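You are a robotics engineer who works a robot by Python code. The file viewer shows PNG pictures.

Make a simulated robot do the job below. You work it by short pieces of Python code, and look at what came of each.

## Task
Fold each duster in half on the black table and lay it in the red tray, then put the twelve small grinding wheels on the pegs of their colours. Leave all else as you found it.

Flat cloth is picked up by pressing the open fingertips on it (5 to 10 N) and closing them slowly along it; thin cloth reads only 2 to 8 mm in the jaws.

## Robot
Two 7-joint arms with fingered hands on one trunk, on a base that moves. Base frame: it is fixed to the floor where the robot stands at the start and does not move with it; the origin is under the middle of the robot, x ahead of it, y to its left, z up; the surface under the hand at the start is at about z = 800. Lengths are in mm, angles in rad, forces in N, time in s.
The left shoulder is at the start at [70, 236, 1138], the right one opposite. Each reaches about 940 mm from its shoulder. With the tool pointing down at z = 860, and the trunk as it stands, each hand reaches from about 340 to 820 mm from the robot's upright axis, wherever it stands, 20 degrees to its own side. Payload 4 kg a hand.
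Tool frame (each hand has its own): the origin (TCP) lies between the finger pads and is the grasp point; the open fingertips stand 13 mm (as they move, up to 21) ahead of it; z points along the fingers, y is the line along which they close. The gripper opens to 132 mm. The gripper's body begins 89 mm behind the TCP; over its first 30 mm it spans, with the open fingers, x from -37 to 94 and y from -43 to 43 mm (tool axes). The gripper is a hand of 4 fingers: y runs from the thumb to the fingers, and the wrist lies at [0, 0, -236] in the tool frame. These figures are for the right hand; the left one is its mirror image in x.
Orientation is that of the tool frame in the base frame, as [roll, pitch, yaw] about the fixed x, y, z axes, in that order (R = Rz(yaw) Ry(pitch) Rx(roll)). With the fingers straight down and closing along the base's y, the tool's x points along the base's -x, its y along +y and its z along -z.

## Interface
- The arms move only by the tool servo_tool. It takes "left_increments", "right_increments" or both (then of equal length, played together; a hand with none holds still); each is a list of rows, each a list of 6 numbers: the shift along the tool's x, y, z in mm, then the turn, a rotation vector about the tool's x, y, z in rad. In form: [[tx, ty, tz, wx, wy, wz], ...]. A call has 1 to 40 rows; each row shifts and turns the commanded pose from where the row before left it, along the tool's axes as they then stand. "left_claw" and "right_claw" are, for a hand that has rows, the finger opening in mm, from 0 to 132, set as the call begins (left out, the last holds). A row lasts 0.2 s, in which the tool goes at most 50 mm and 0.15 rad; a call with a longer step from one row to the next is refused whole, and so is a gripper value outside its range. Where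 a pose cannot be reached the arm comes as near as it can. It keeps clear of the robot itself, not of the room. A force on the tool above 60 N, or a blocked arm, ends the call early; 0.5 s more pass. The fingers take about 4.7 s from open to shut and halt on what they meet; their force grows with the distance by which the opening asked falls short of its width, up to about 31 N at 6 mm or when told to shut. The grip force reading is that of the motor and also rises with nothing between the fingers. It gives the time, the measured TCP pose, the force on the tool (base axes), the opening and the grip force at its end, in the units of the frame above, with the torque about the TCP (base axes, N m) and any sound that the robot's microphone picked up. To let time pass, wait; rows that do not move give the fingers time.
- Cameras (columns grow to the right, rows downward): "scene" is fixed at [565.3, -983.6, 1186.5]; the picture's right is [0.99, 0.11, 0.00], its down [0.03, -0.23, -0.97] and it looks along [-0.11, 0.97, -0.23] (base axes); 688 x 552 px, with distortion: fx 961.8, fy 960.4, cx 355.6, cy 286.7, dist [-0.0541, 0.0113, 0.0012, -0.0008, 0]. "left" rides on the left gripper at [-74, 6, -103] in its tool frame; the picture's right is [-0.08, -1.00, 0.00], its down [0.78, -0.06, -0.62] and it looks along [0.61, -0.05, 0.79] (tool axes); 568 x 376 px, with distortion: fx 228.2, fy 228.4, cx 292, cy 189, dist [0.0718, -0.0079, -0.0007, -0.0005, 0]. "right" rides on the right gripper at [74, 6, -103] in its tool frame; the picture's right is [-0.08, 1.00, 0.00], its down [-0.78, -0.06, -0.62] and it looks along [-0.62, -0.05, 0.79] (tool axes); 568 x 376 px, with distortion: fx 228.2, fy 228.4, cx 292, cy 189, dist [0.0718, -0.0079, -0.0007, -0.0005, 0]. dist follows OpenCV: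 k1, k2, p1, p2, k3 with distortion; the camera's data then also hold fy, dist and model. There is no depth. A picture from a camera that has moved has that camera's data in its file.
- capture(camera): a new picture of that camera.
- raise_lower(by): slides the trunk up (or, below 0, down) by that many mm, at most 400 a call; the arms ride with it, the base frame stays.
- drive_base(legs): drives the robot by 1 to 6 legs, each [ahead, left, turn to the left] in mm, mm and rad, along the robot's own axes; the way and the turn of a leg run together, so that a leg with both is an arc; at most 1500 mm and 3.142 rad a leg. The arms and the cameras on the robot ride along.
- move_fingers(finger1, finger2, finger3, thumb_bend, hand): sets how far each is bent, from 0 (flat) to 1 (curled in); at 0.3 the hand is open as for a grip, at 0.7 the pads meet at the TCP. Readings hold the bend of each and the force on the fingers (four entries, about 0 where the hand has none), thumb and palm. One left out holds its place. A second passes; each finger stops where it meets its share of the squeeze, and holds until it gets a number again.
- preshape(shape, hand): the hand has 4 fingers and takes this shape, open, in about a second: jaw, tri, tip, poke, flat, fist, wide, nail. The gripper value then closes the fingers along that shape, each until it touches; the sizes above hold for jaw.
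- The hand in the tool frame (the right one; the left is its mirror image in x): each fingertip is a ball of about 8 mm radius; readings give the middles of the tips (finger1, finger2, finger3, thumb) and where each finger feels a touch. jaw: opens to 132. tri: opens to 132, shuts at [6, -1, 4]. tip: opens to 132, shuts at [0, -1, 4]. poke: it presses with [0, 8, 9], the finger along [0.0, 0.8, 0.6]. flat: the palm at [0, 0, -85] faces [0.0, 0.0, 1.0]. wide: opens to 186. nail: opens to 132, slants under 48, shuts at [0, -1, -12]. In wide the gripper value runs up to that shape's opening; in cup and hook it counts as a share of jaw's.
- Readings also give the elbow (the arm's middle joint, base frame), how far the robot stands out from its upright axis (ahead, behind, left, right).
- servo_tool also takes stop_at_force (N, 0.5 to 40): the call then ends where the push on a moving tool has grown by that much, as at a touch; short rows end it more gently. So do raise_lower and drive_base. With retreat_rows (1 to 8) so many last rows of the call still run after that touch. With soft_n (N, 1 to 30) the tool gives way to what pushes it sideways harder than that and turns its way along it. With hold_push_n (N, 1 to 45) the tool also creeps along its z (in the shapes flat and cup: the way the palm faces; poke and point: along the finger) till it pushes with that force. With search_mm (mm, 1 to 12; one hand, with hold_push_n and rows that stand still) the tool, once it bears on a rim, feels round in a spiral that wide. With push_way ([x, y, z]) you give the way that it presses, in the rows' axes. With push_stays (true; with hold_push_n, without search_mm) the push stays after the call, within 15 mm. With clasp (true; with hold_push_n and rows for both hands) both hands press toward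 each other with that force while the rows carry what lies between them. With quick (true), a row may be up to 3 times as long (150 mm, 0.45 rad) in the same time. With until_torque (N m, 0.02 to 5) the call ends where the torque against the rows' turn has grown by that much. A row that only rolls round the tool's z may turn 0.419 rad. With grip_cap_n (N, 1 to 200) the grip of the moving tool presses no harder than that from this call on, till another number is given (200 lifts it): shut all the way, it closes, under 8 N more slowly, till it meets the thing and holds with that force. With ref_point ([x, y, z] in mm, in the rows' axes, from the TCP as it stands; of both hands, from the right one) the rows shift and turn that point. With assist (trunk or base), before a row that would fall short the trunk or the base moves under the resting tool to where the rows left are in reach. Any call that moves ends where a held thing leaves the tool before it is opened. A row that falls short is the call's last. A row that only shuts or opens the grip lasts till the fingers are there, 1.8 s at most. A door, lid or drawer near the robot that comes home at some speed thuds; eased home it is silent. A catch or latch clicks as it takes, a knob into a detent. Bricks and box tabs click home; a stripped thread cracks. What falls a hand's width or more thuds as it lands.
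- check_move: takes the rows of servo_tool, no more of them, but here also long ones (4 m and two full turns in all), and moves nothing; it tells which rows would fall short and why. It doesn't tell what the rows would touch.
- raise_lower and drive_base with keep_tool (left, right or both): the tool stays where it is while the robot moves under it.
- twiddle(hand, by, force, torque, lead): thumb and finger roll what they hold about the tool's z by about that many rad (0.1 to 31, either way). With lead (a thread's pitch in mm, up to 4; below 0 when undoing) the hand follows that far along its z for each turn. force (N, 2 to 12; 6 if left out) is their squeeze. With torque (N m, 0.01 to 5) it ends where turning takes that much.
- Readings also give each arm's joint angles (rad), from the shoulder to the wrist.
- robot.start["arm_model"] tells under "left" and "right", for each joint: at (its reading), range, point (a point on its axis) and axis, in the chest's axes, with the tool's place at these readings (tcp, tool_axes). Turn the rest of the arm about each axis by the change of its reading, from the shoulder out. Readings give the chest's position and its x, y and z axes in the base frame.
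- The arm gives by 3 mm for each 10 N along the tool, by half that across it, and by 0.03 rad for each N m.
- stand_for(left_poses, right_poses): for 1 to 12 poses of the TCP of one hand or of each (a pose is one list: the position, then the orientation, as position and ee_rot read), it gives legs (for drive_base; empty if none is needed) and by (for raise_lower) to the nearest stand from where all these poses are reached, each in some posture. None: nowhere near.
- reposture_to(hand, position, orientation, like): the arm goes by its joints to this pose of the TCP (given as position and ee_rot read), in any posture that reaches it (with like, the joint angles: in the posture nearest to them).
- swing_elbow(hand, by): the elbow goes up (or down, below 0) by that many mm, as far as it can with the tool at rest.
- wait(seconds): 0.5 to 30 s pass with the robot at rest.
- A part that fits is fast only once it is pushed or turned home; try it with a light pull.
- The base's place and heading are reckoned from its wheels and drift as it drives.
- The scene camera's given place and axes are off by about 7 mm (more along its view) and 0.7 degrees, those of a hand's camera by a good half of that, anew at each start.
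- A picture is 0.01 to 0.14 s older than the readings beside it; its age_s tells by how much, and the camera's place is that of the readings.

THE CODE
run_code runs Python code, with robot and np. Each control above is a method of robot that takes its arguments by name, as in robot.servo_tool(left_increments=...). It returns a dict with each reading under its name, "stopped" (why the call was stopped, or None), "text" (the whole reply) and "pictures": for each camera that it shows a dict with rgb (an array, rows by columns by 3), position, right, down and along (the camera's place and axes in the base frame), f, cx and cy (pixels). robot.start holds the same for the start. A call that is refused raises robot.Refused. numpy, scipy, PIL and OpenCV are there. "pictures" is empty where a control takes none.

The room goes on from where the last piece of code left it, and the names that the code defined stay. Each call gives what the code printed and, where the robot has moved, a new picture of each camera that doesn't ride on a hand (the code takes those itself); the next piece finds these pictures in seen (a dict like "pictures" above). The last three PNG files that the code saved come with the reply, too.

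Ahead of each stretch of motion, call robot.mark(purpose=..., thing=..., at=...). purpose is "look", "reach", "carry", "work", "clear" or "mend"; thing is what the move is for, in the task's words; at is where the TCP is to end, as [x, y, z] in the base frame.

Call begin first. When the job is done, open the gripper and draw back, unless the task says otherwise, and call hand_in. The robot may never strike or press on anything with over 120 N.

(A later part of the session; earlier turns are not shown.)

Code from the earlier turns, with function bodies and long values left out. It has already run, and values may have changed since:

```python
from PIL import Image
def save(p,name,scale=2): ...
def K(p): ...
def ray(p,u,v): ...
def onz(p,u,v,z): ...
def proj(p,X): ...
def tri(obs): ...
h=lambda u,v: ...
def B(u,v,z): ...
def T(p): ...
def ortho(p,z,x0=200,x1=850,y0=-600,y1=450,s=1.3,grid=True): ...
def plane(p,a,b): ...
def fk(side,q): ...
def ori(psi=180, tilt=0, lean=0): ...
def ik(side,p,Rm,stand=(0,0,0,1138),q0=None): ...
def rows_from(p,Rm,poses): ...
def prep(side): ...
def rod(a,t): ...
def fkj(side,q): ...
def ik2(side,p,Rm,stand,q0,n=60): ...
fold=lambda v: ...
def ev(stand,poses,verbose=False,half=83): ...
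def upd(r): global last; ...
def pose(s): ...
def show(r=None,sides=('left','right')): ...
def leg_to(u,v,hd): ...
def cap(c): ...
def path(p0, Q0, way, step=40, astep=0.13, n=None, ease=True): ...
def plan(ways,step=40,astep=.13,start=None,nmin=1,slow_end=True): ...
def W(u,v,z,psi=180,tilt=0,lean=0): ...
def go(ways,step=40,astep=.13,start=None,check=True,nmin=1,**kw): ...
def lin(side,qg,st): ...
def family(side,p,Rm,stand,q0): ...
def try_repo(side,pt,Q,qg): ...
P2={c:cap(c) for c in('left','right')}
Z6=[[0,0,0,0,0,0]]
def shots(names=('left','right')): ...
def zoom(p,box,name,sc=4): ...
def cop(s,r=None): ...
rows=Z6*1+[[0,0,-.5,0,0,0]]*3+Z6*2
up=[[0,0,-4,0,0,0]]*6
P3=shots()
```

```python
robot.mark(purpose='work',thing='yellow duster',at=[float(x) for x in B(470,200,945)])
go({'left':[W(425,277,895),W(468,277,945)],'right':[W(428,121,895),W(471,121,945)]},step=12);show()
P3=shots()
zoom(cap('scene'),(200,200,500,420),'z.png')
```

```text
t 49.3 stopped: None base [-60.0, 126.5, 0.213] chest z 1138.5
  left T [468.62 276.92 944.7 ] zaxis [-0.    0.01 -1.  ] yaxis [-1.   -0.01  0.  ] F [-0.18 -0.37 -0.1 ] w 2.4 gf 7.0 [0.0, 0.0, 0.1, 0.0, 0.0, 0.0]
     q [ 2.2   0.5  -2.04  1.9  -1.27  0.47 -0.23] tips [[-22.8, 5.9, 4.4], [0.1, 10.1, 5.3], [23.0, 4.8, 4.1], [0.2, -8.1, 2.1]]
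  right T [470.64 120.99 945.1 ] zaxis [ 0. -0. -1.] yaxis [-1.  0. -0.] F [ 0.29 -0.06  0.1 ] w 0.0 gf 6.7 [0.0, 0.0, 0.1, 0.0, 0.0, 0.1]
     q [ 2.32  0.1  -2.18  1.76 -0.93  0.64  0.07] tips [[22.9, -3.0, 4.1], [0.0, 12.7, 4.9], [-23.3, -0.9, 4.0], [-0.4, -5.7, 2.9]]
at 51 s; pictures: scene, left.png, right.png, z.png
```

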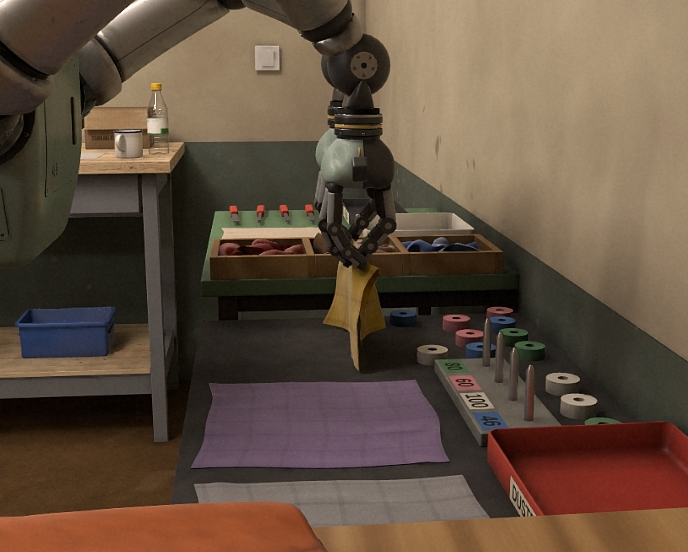

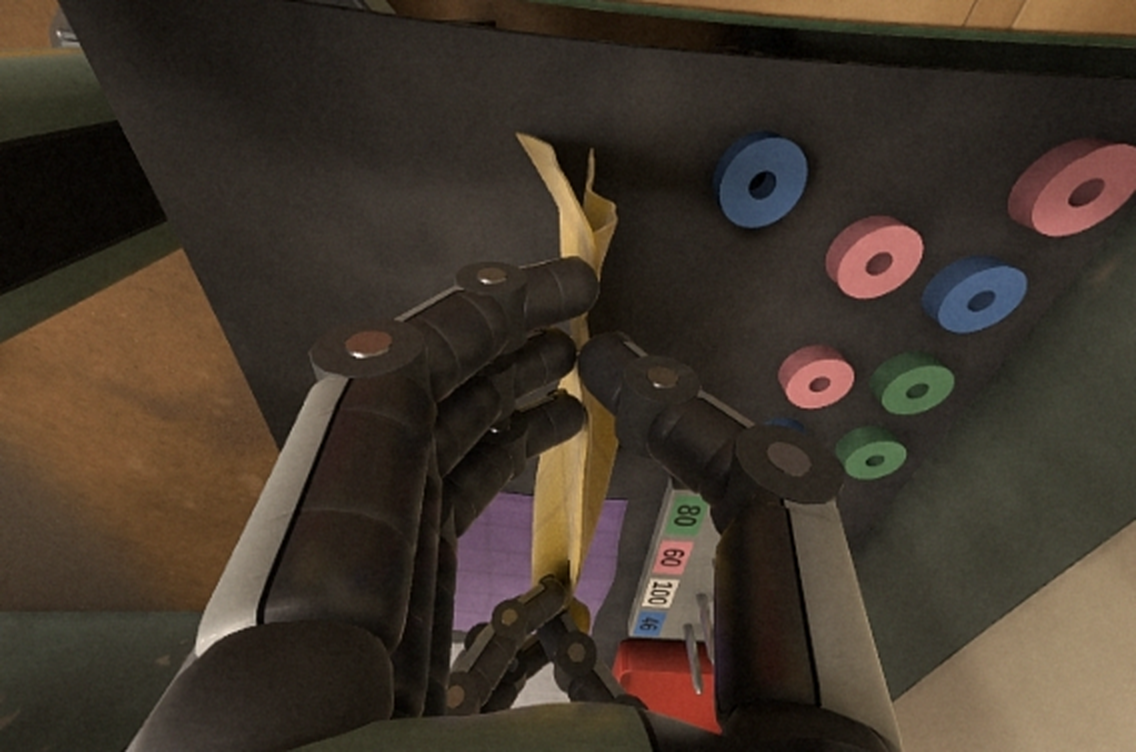

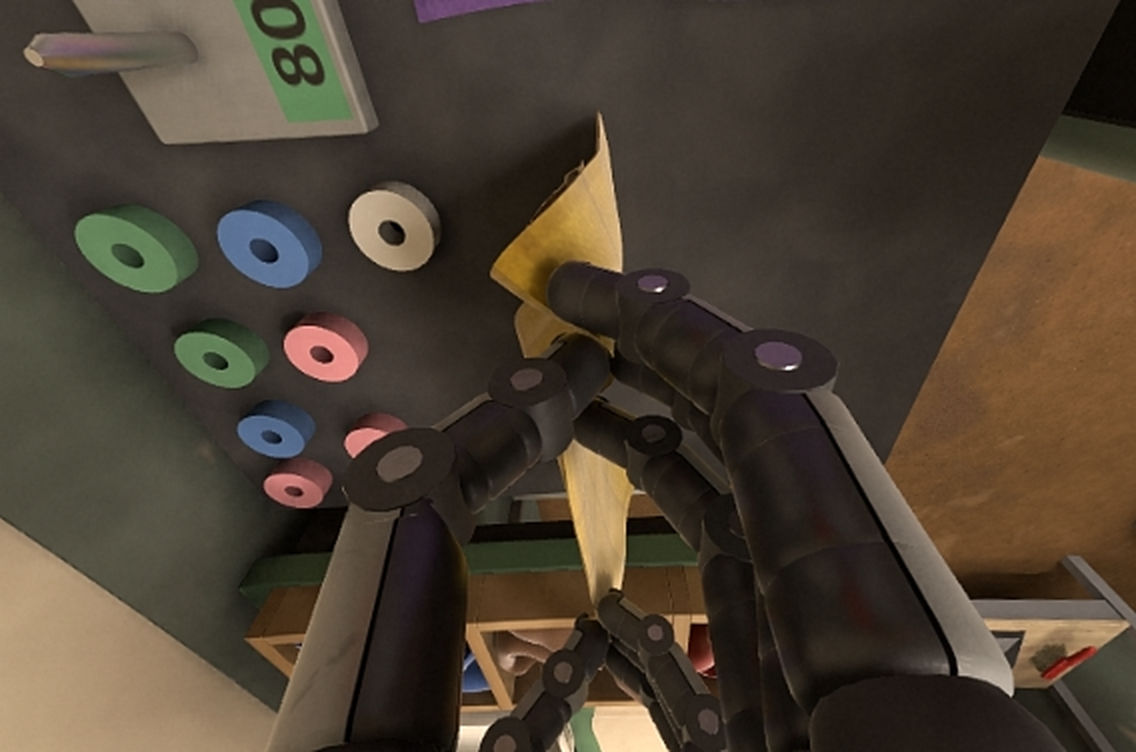

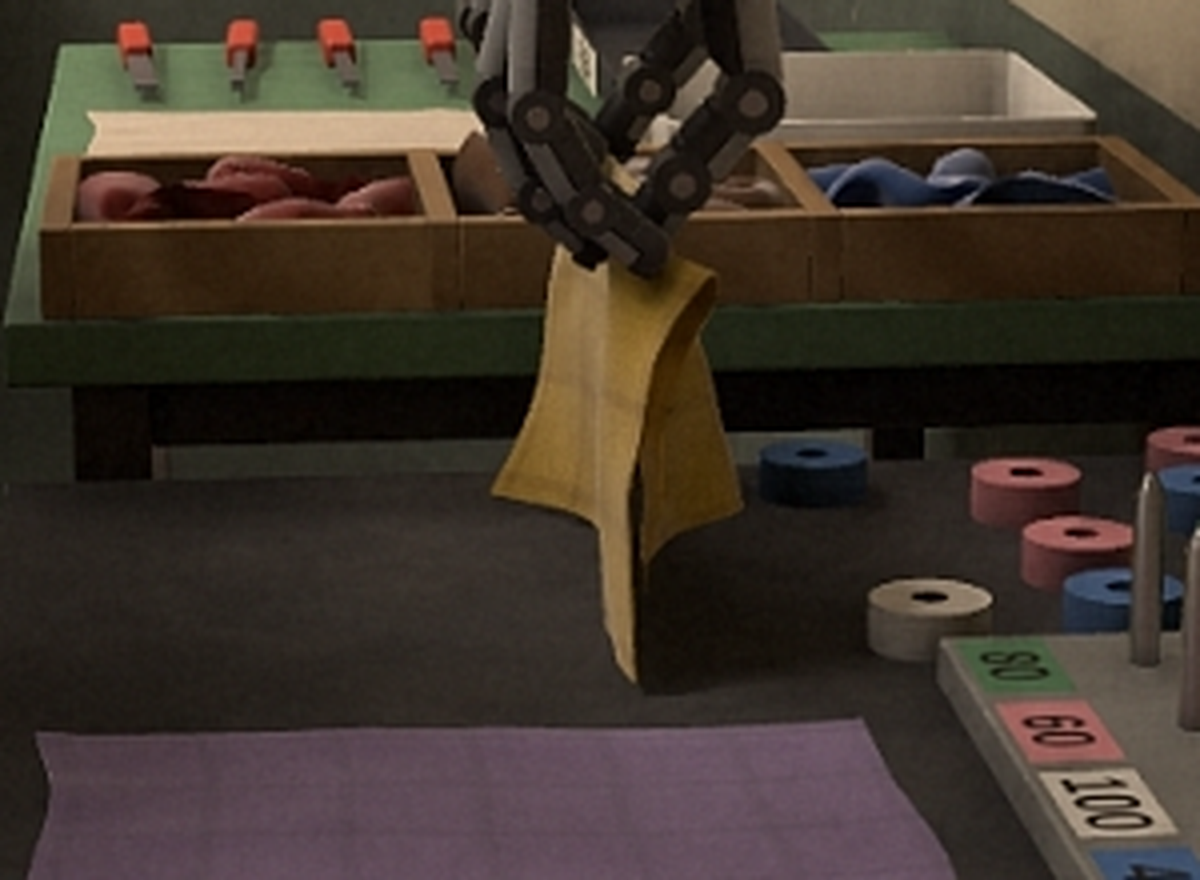

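```python
robot.mark(purpose='work',thing='yellow duster',at=[float(x) for x in B(350,200,822)])
wp=[(448,925),(410,890),(375,852),(350,822)]
go({'left':[W(u,277,z) for u,z in wp],'right':[W(u+3,121,z) for u,z in wp]},step=14);show()
P3=shots()
Image.fromarray(np.hstack([ortho(P3['left'],804,280,560,170,350,3),ortho(P3['right'],804,280,560,50,230,3)])).save('o.png')
```

```text
t 53.9 stopped: None base [-60.0, 126.5, 0.213] chest z 1138.2
  left T [349.72 276.43 821.7 ] zaxis [ 0.   -0.01 -1.  ] yaxis [-1.  0. -0.] F [0.31 0.04 0.1 ] w 2.4 gf 6.8 [0.1, 0.0, 0.0, 0.1, 0.0, 0.0]
     q [ 2.    0.58 -2.08  2.33 -1.14  0.08  0.1 ] tips [[-22.8, 5.9, 4.4], [0.1, 10.1, 5.3], [23.0, 4.8, 4.1], [0.2, -8.1, 2.1]]
  right T [352.72 120.8  821.4 ] zaxis [ 0.  0. -1.] yaxis [-1. -0. -0.] F [ 0.49 -0.1   1.4 ] w 0.0 gf 6.5 [0.0, 0.1, 0.1, 0.1, 0.1, 0.0]
     q [ 2.13  0.09 -2.15  2.13 -0.85  0.22  0.38] tips [[22.6, -4.1, 3.0], [-0.5, 12.0, 6.3], [-23.3, -0.9, 4.0], [-0.4, -5.7, 2.9]]
at 54 s; pictures: scene, left.png, right.png, o.png
```

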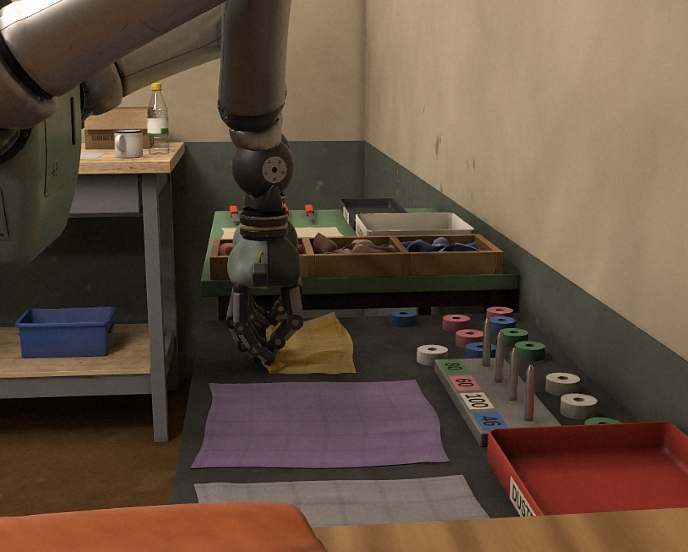

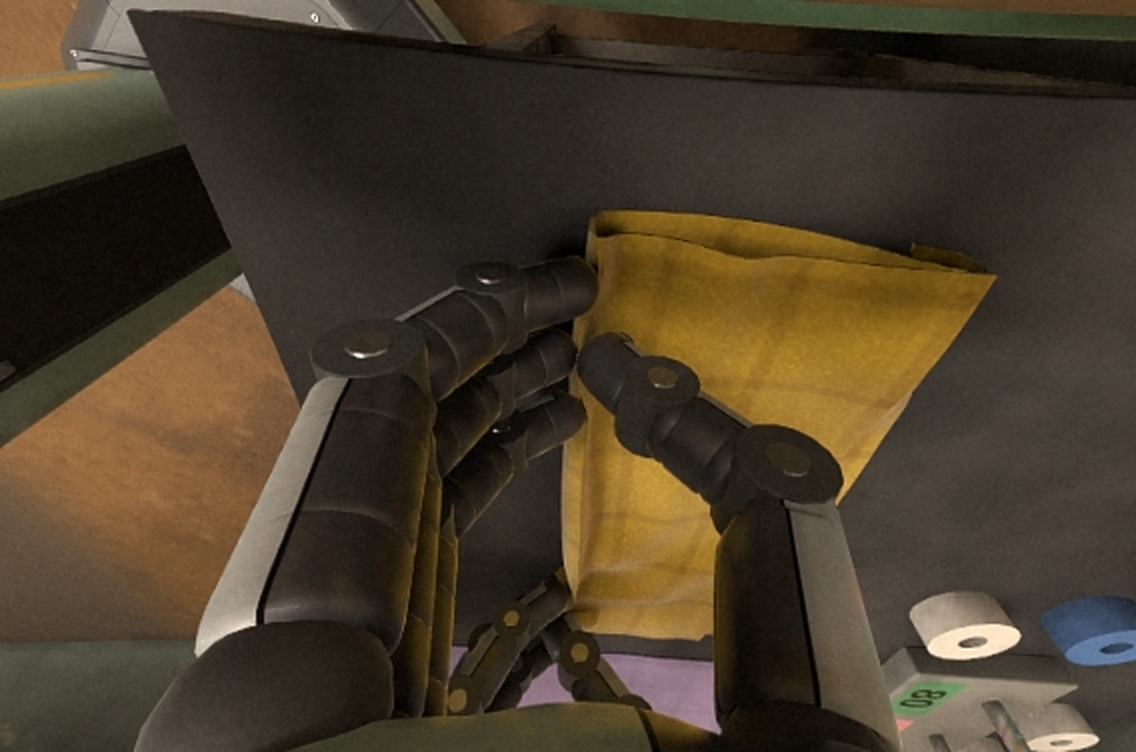

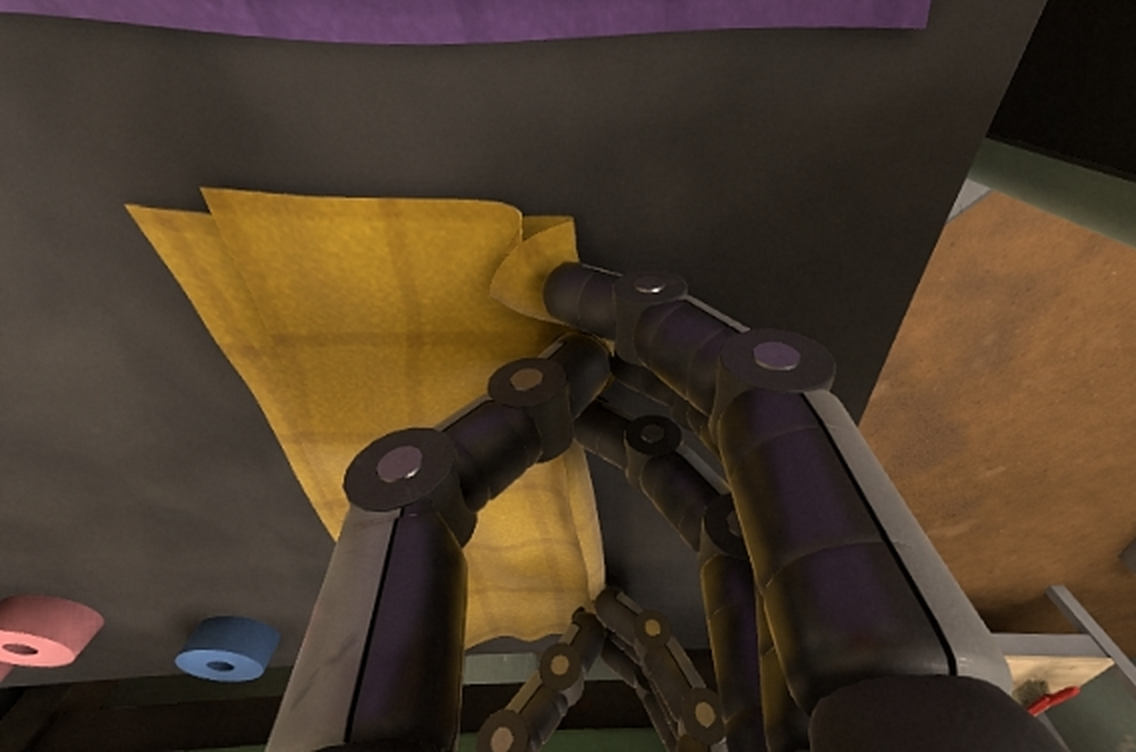

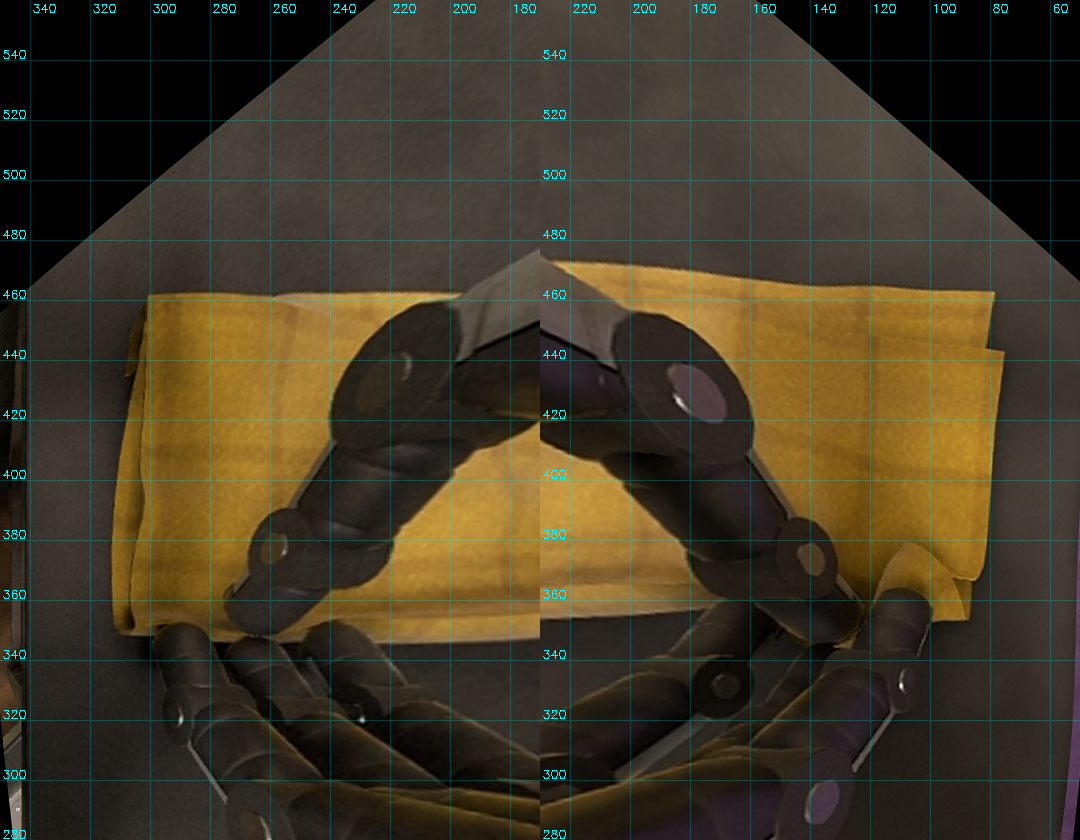

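```python
print('wood front corner',T(onz(P2['left'],*h(560,543),890)),T(onz(P2['left'],*h(958,440),890)))
o,d=ray(P2['left'],*h(560,543));print(T(o+d*(-512-T(o)[1])/T(d)[1]))
for px in [(588,550),(590,565),(755,520)]:
    o,d=ray(P2['left'],*h(*px));print('orange',T(o+d*(-530-T(o)[1])/T(d)[1]))
print('cabinet foot',T(onz(P2['left'],*h(497,408),0)),T(onz(P2['left'],*h(560,390),0)))
for z in (150,250,350): print('base',z,[T(onz(P3['left'],*h(*px),z)) for px in [(62,55),(440,15),(465,40),(232,283)]],[T(onz(P2['right'],*h(*px),z)) for px in [(875,240),(965,182)]])
zoom(P2['left'],(200,150,500,350),'z.png',4)
```

```text
wood front corner [  10.09 -504.39  890.  ] [ 744.6  -525.19  890.  ]
[   6.6  -512.    888.54]
orange [  59.26 -530.    913.7 ]
orange [  57.83 -530.    942.56]
orange [ 397.93 -530.    937.29]
cabinet foot [ -639.48 -1411.15     0.  ] [ -306.8 -1466.8     0. ]
base 150 [array([-330.17,  225.02,  150.  ]), array([160.59, 321.45, 150.  ]), array([189.9 , 299.47, 150.  ]), array([-255.01,  -91.28,  150.  ])] [array([-139.53,  423.98,  150.  ]), array([-259.43,  330.28,  150.  ])]
base 250 [array([-243.17,  241.4 ,  250.  ]), array([184.24, 325.38, 250.  ]), array([209.76, 306.24, 250.  ]), array([-177.72,  -34.07,  250.  ])] [array([-79.21, 379.4 , 250.  ]), array([-185.76,  296.14,  250.  ])]
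base 350 [array([-156.18,  257.78,  350.  ]), array([207.88, 329.31, 350.  ]), array([229.62, 313.01, 350.  ]), array([-100.42,   23.13,  350.  ])] [array([-18.89, 334.82, 350.  ]), array([-112.08,  261.99,  350.  ])]
at 54 s; pictures: z.png
```

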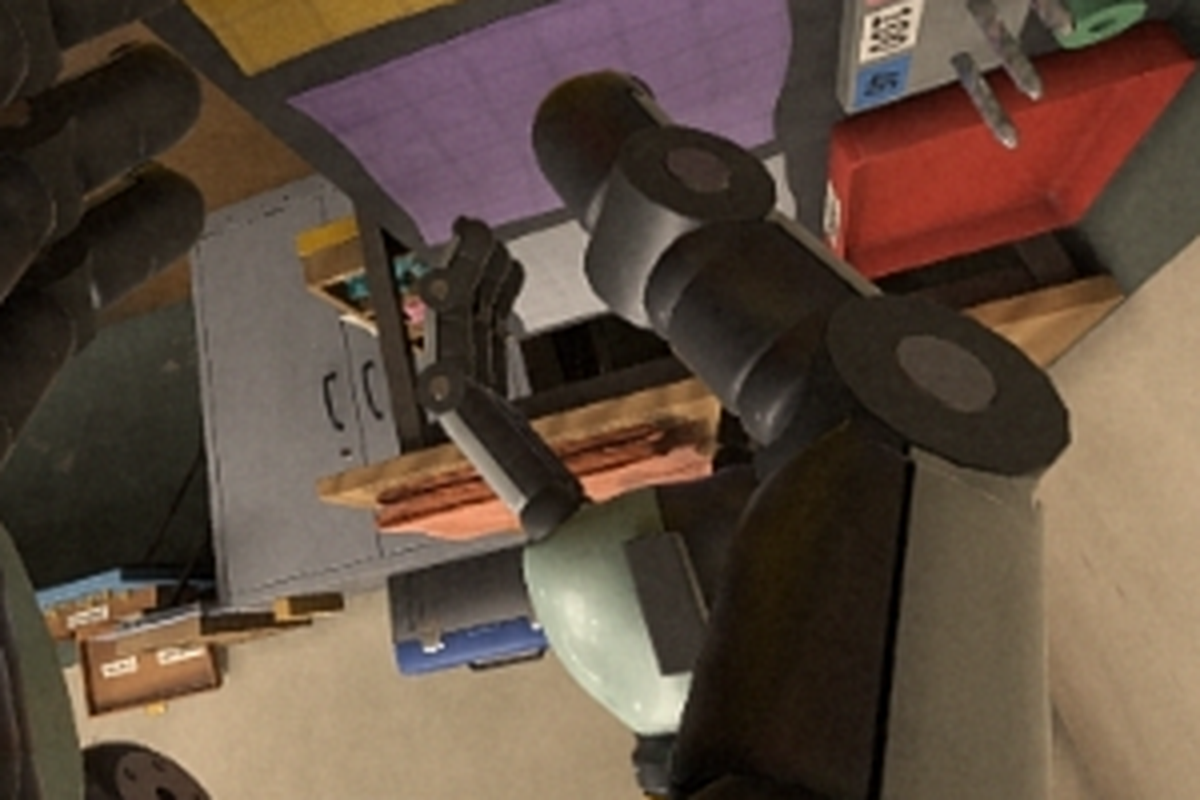

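```python
fold=lambda v:[(405,v,816,0),(495,v,950,0),(375,v,822,0),(430,v,990,0)]
tray=[(725,-352,965,12),(660,-352,900,6),(598,-352,835,0)]
for stand in [(-25,-205,12,1138),(-25,-205,6,1138),(-10,-205,6,1138),(-10,-205,3,1138),(-25,-205,2,1138)]:
    print(stand);print('  purple',ev(stand,fold(-80),half=78));print('  grey  ',ev(stand,fold(-360),half=78));print('  tray  ',ev(stand,tray,half=78))
```

```text
(-25, -205, 12, 1138)
  purple l:0.31(j5) 0.27(j5) 0.24(j4) 0.25(j5)  r:0.39(j2) 0.35(j2) 0.39(j2) 0.42(j2)
  grey   l:0.33(j2) 0.28(j2) 0.33(j2) 0.35(j2)  r:0.29(j5) 0.25(j5) 0.24(j4) 0.21(j5)
  tray   l:X148 X6 0.10(j2)  r:0.26(j3) 0.28(j5) 0.30(j5)
(-25, -205, 6, 1138)
  purple l:0.26(j5) 0.21(j5) 0.16(j4) 0.17(j5)  r:0.28(j2) 0.21(j2) 0.29(j2) 0.30(j2)
  grey   l:0.44(j5) 0.41(j5) 0.44(j2) 0.44(j5)  r:0.33(j5) 0.30(j5) 0.33(j5) 0.28(j5)
  tray   l:X88 0.19(j2) 0.30(j2)  r:0.02(j3) 0.29(j5) 0.31(j5)
(-10, -205, 6, 1138)
  purple l:0.22(j4) 0.21(j5) 0.11(j4) 0.17(j5)  r:0.28(j2) 0.23(j2) 0.29(j2) 0.31(j2)
  grey   l:0.44(j2) 0.42(j5) 0.43(j2) 0.45(j5)  r:0.33(j5) 0.30(j5) 0.27(j4) 0.27(j5)
  tray   l:X26 0.25(j2) 0.34(j2)  r:0.20(j3) 0.30(j5) 0.32(j5)
(-10, -205, 3, 1138)
  purple l:0.18(j4) 0.17(j5) 0.07(j4) 0.12(j5)  r:0.23(j2) 0.16(j2) 0.23(j2) 0.26(j2)
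  grey   l:0.44(j5) 0.41(j5) 0.46(j5) 0.44(j5)  r:0.35(j5) 0.32(j5) 0.32(j4) 0.30(j5)
  tray   l:0.08(j3) 0.31(j5) 0.35(j5)  r:0.06(j3) 0.31(j5) 0.32(j5)
(-25, -205, 2, 1138)
  purple l:0.22(j4) 0.16(j5) 0.11(j4) 0.11(j5)  r:0.20(j2) 0.11(j2) 0.21(j2) 0.22(j2)
  grey   l:0.44(j5) 0.40(j5) 0.45(j5) 0.43(j5)  r:0.36(j5) 0.32(j5) 0.35(j5) 0.31(j5)
  tray   l:X17 0.30(j3) 0.34(j5)  r:X67 0.27(j3) 0.31(j5)
at 54 s; pictures: none, as the robot has not moved
```

```python
robot.mark(purpose='carry',thing='yellow duster',at=[float(x) for x in B(612,-352,850)])
wp=[(385,875,0),(430,940,0),(455,985,0)]
dv=[0,-10,-30]
go({'left':[W(u,277+d,z) for (u,z,t),d in zip(wp,dv)],'right':[W(u+3,120+d,z) for (u,z,t),d in zip(wp,dv)]},step=25);show()
r=upd(robot.drive_base(legs=[leg_to(-15,-205,7)]));show()
P4=shots()
Image.fromarray(np.hstack([ortho(P4['left'],803,250,800,-550,50,1.3),ortho(P4['right'],803,250,800,-500,100,1.3)])).save('o.png')
```

```text
t 56.0 stopped: None base [-60.0, 126.5, 0.213] chest z 1138.8
  left T [454.55 245.87 985.4 ] zaxis [ 0.  0. -1.] yaxis [-1.  0. -0.] F [-0.18 -0.37 -0.1 ] w 2.4 gf 6.8 [0.0, 0.0, 0.0, 0.0, 0.1, 0.0]
     q [ 2.31  0.43 -2.03  1.91 -1.24  0.58 -0.16] tips [[-22.8, 5.9, 4.4], [0.1, 10.1, 5.3], [23.0, 4.8, 4.1], [0.2, -8.1, 2.1]]
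  right T [458.71  89.89 984.9 ] zaxis [ 0. -0. -1.] yaxis [-1.  0. -0.] F [ 0.49 -0.1   0.1 ] w 0.0 gf 7.7 [0.0, 0.0, 0.0, 0.0, 0.0, 0.0]
     q [ 2.41  0.2  -2.16  1.83 -0.98  0.69  0.03] tips [[23.3, -2.5, 2.9], [-0.5, 12.0, 6.3], [-23.3, -0.9, 4.0], [-0.4, -5.7, 2.9]]
t 58.6 stopped: None base [28.7, -203.7, 0.118] chest z 1138.9
  left T [ 480.78 -133.37  985.1 ] zaxis [ 0.  0. -1.] yaxis [-1.   0.1 -0. ] F [ 0.08 -0.12  0.  ] w 2.4 gf 6.9 [0.0, 0.1, 0.0, 0.0, 0.0, 0.0]
     q [ 2.31  0.43 -2.03  1.91 -1.24  0.58 -0.16] tips [[-22.8, 5.9, 4.4], [0.1, 10.1, 5.3], [23.0, 4.8, 4.1], [0.2, -8.1, 2.1]]
  right T [ 470.11 -289.36  984.8 ] zaxis [-0.   -0.01 -1.  ] yaxis [-1.    0.09  0.  ] F [ 0.36  0.23 -0.2 ] w 0.0 gf 6.9 [0.1, 0.0, 0.1, 0.0, 0.1, 0.1]
     q [ 2.41  0.2  -2.16  1.83 -0.98  0.69  0.03] tips [[23.3, -2.5, 2.9], [-0.5, 12.0, 6.3], [-23.3, -0.9, 4.0], [-0.4, -5.7, 2.9]]
at 60 s; pictures: scene, left.png, right.png, o.png
```

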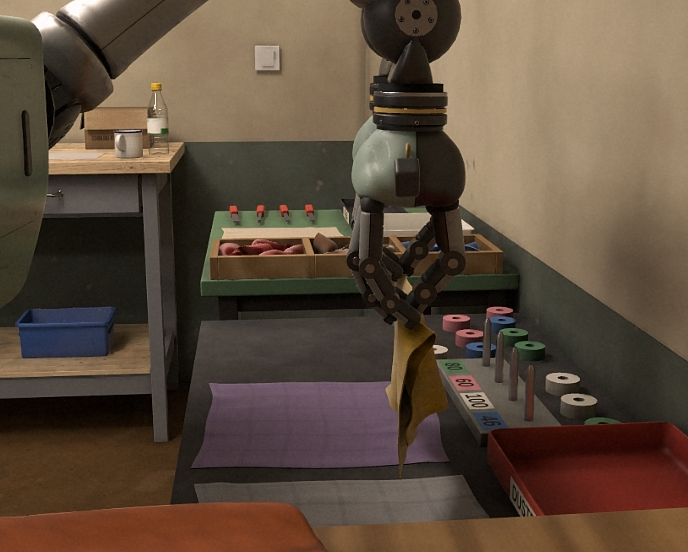

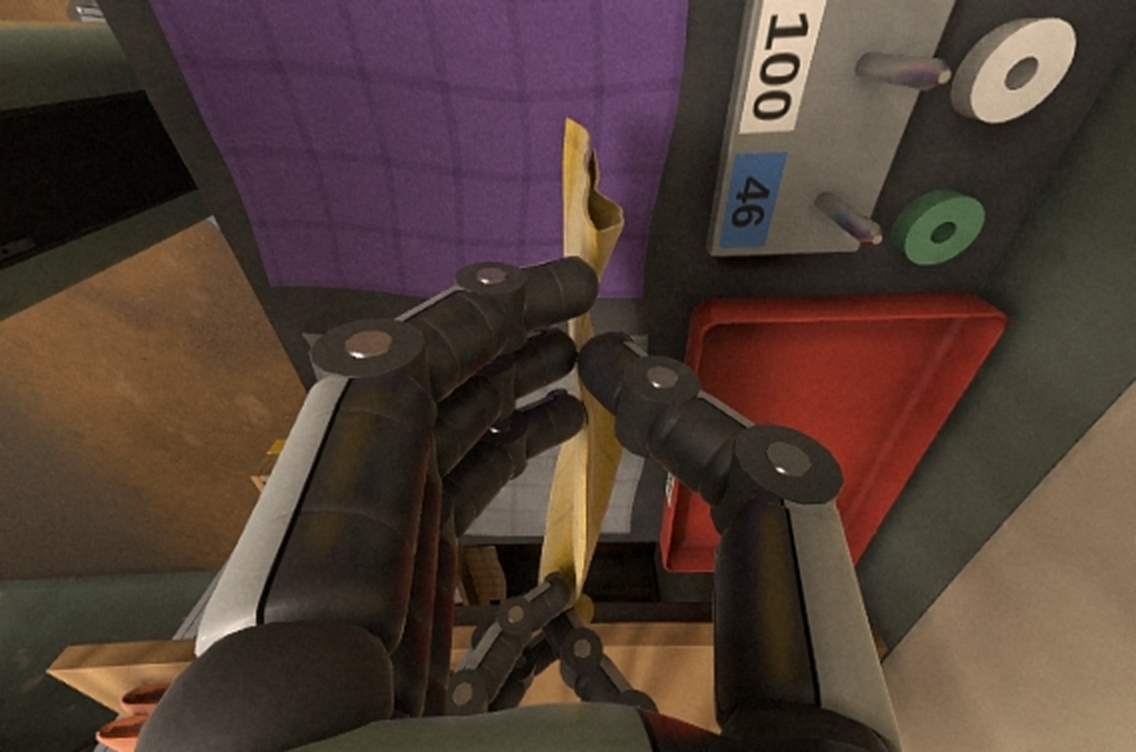

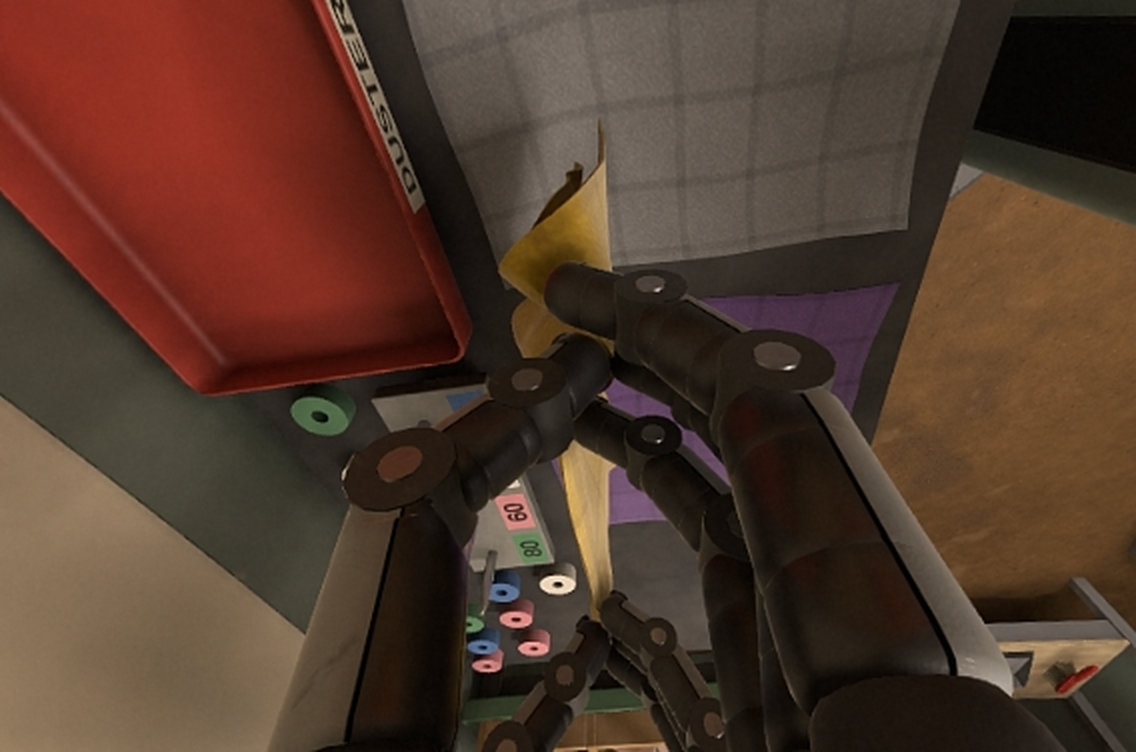

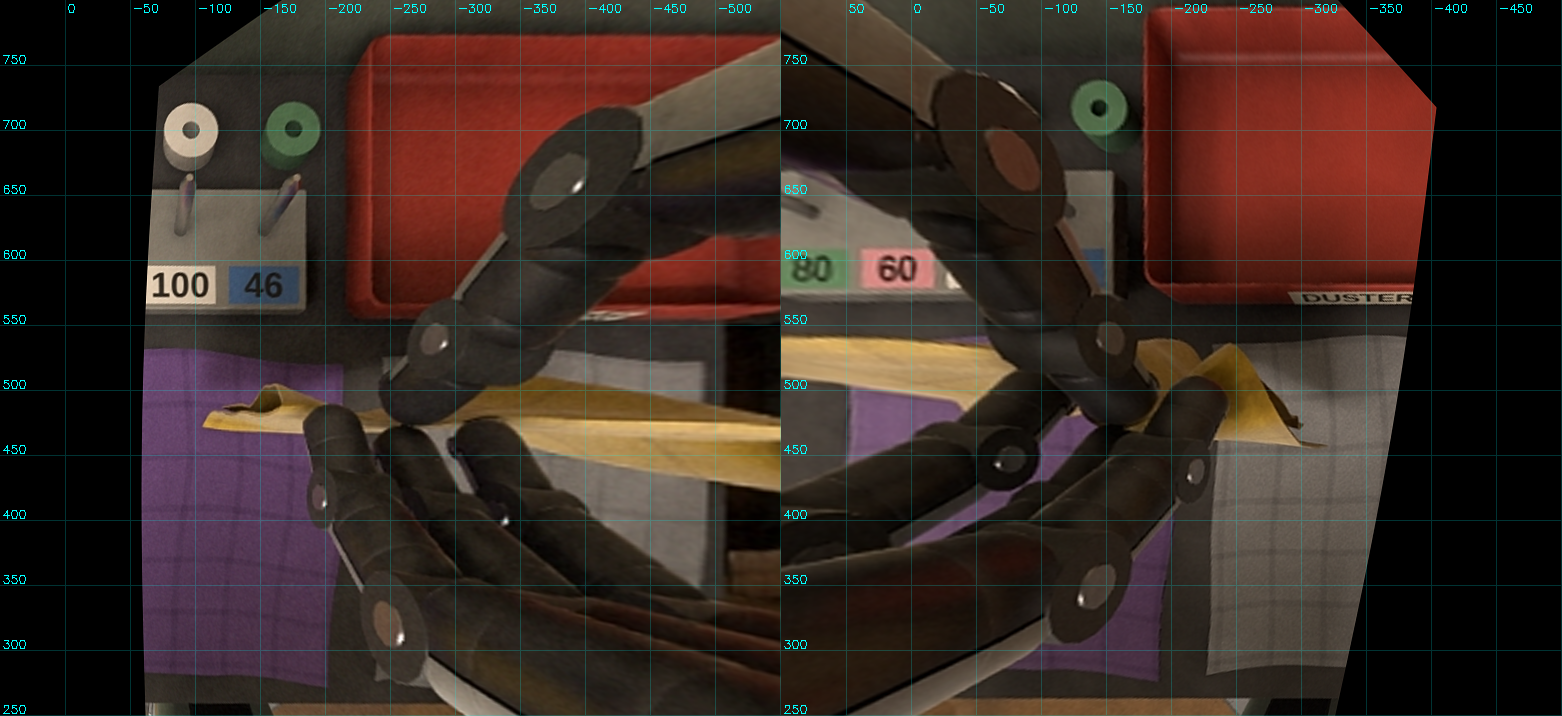

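```python
def both(wp,vl,vr,dl=-3,dr=2):
    return {'left':[W(u+dl,vl+dv,z,tilt=t) for u,dv,z,t in wp],'right':[W(u+dr,vr+dv,z,tilt=t) for u,dv,z,t in wp]}
robot.mark(purpose='carry',thing='yellow duster',at=[float(x) for x in B(603,-347,848)])
go(both([(560,30,990,8),(660,0,988,18),(714,0,966,24)],-268,-425),step=22);show()
P5=shots()
```

```text
t 64.4 stopped: None base [28.8, -204.1, 0.118] chest z 1139.0
  left T [ 710.68 -270.57  965.6 ] zaxis [ 0.41  0.01 -0.91] yaxis [-0.91 -0.   -0.41] F [ 0.53 -1.34  0.3 ] w 2.4 gf 7.1 [0.1, 0.0, 0.0, 0.0, 0.1, 0.1]
     q [ 2.09 -0.09 -2.21  1.09 -1.06  0.35 -0.26] tips [[-22.8, 5.9, 4.4], [0.1, 10.1, 5.3], [23.0, 4.8, 4.1], [0.2, -8.1, 2.1]]
  right T [ 715.63 -427.12  966.1 ] zaxis [ 0.41 -0.   -0.91] yaxis [-0.91 -0.   -0.41] F [ 0.2  -0.04  0.5 ] w 0.0 gf 6.7 [0.0, 0.1, 0.0, 0.0, 0.0, 0.1]
     q [ 2.09  0.32 -2.19  1.28 -1.    0.27 -0.64] tips [[23.3, -2.5, 2.9], [-0.5, 12.0, 6.3], [-23.3, -0.9, 4.0], [0.6, -3.7, 2.3]]
at 65 s; pictures: scene, left.png, right.png
```

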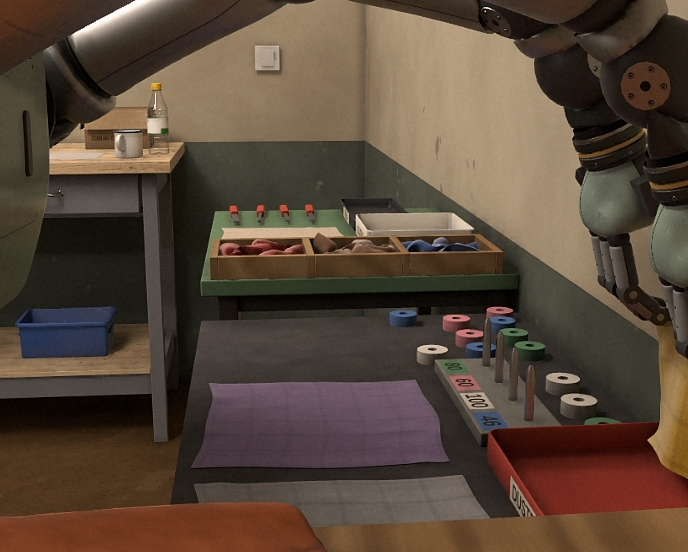

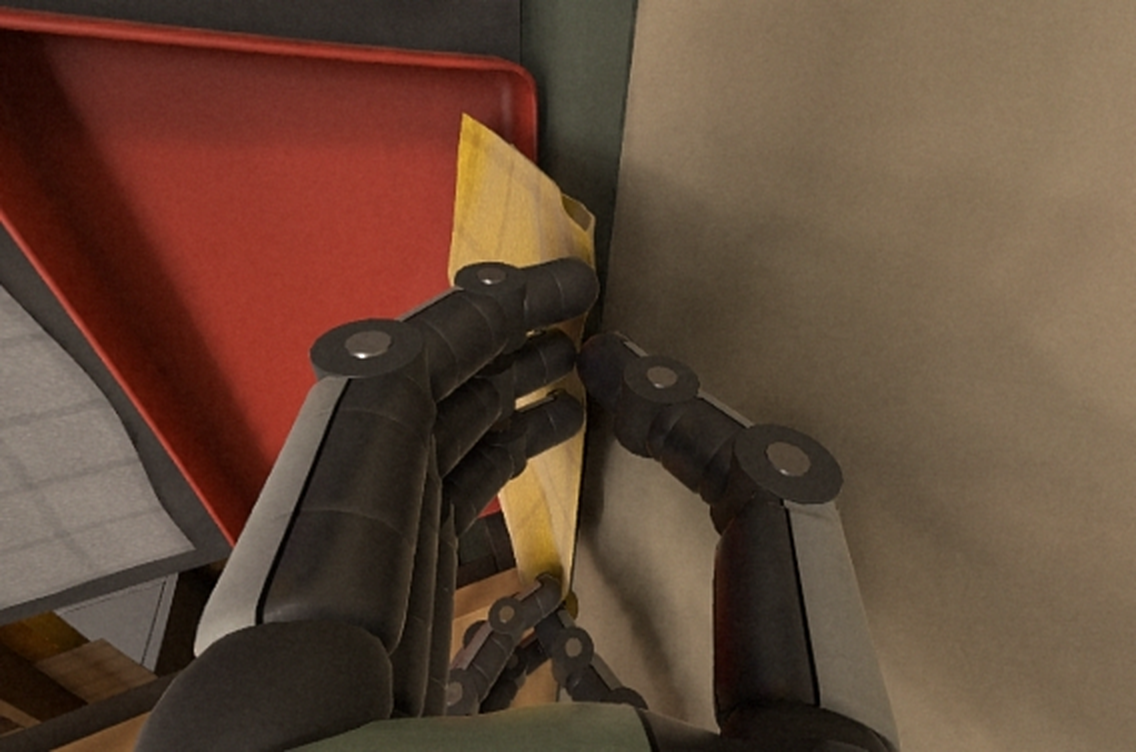

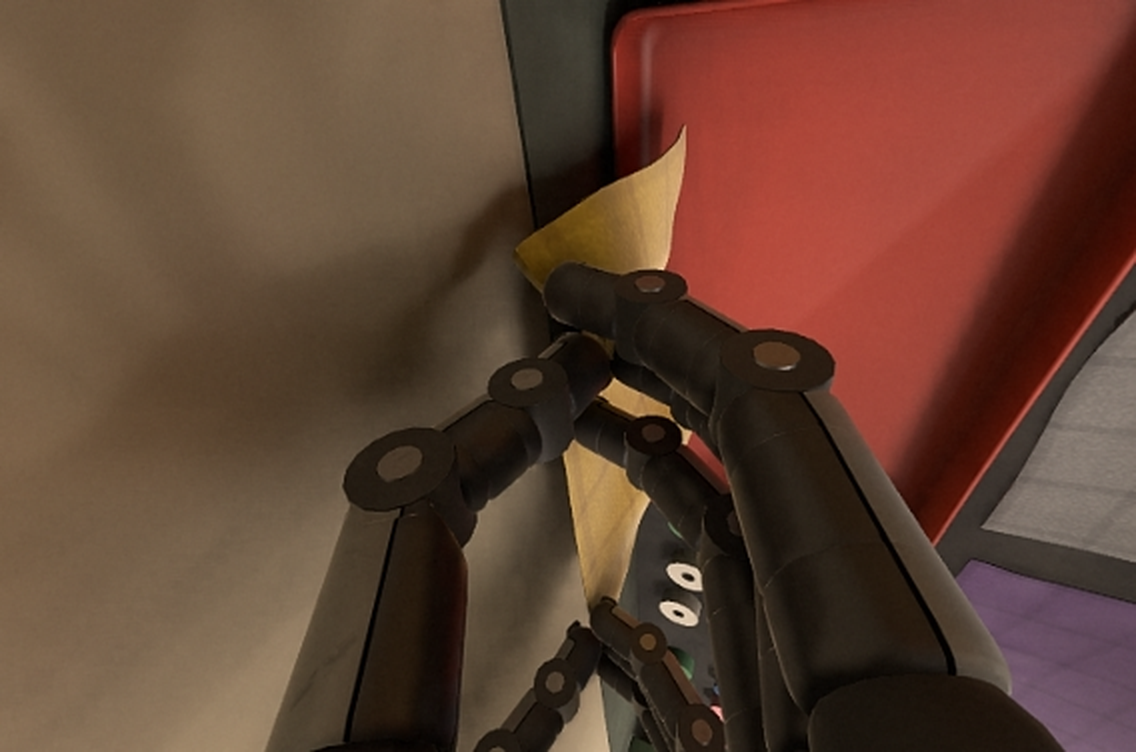

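```python
print('left rim',[T(onz(P5['left'],*h(*px),832)) for px in [(100,18),(480,57),(536,120),(120,370)]])
print('right rim',[T(onz(P5['right'],*h(*px),832)) for px in [(650,8),(760,0),(613,80),(1050,390)]])
go(both([(706,0,948,23),(680,0,933,21),(650,0,914,19),(625,0,890,17),(609,0,866,15),(602,0,849,15)],-271,-428),step=14);show()
P5=shots()
```

```text
left rim [array([ 607.4, -213.7,  832. ]), array([ 720.29, -214.11,  832.  ]), array([ 744.11, -235.3 ,  832.  ]), array([ 560.43, -334.  ,  832.  ])]
right rim [array([ 741.31, -498.34,  832.  ]), array([ 700.41, -497.  ,  832.  ]), array([ 757.61, -476.27,  832.  ]), array([ 560.26, -353.1 ,  832.  ])]
t 68.6 stopped: None base [28.9, -204.1, 0.118] chest z 1139.2
  left T [ 599.23 -270.6   849.6 ] zaxis [ 0.26  0.   -0.97] yaxis [-0.97 -0.   -0.26] F [ 0.22 -0.87  0.1 ] w 2.4 gf 6.7 [0.0, 0.1, 0.0, 0.1, 0.0, 0.1]
     q [ 1.96  0.02 -2.12  1.46 -1.06  0.18 -0.04] tips [[-22.8, 5.9, 4.4], [0.1, 10.1, 5.3], [23.0, 4.8, 4.1], [0.2, -8.1, 2.1]]
  right T [ 603.34 -427.79  848.8 ] zaxis [ 0.26  0.01 -0.97] yaxis [-0.97  0.   -0.26] F [0.43 0.11 0.6 ] w 0.0 gf 7.0 [0.0, 0.0, 0.0, 0.0, 0.0, 0.0]
     q [ 2.    0.47 -2.2   1.66 -0.99  0.11 -0.48] tips [[23.3, -2.5, 2.9], [-0.5, 12.0, 6.3], [-23.3, -0.9, 4.0], [0.6, -3.7, 2.3]]
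at 69 s; pictures: scene, left.png, right.png
```

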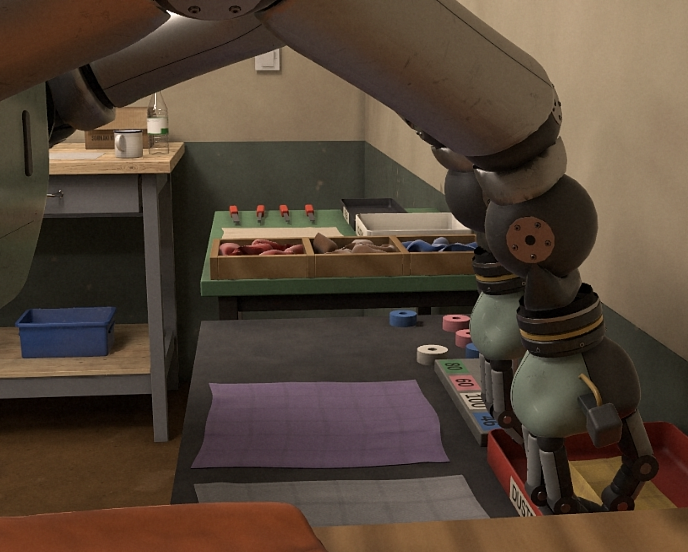

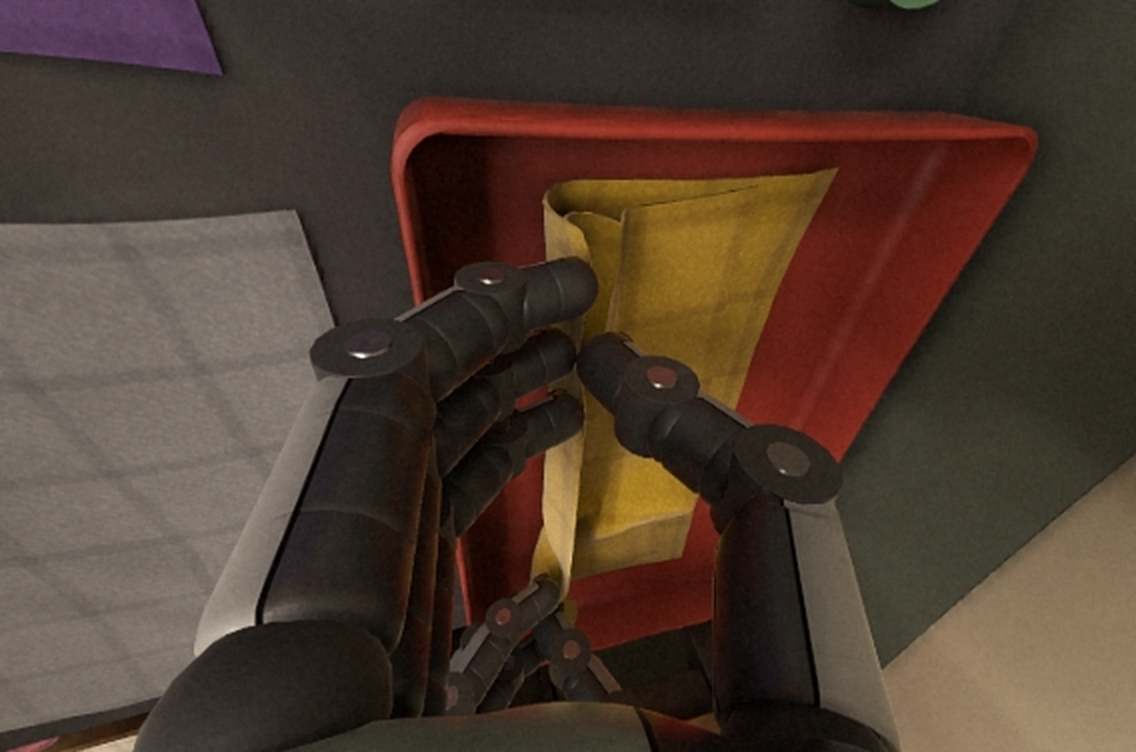

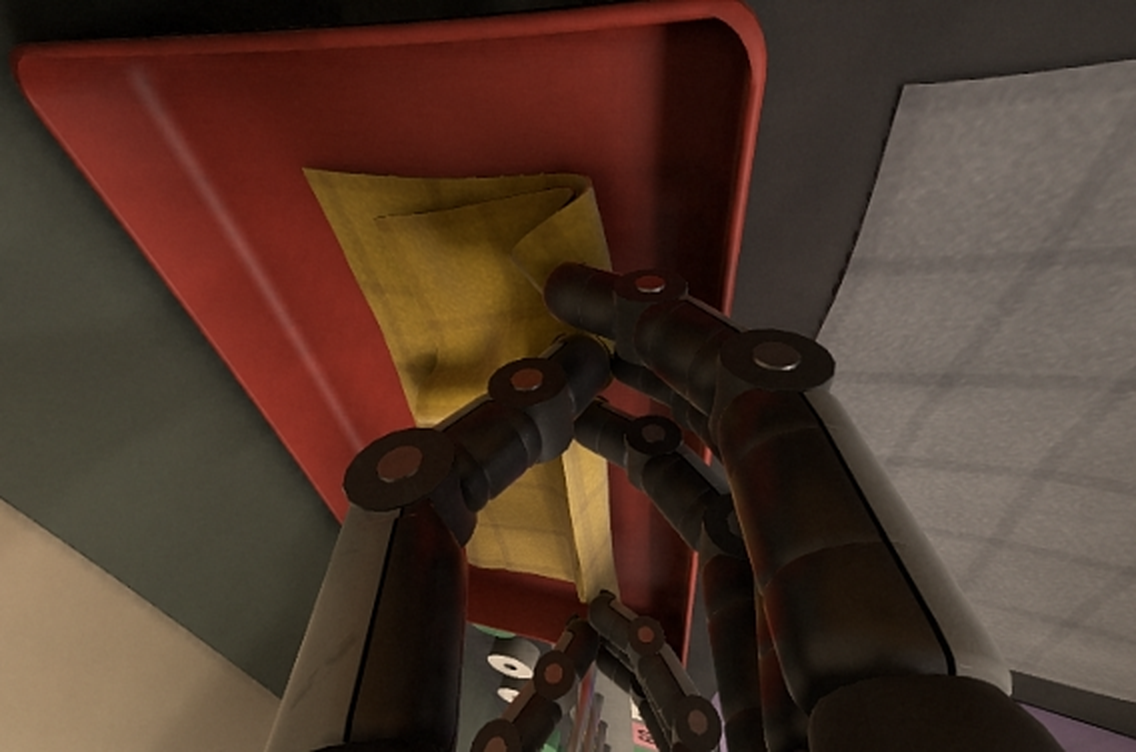

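```python
Image.fromarray(np.hstack([ortho(P5['left'],807,540,780,-360,-190,4),ortho(P5['right'],807,540,780,-510,-340,4)])).save('o.png')
zoom(P5['left'],(220,60,440,300),'left.png',4);zoom(P5['right'],(130,60,380,300),'right.png',4)
```

```text
at 69 s; pictures: o.png, left.png, right.png
```

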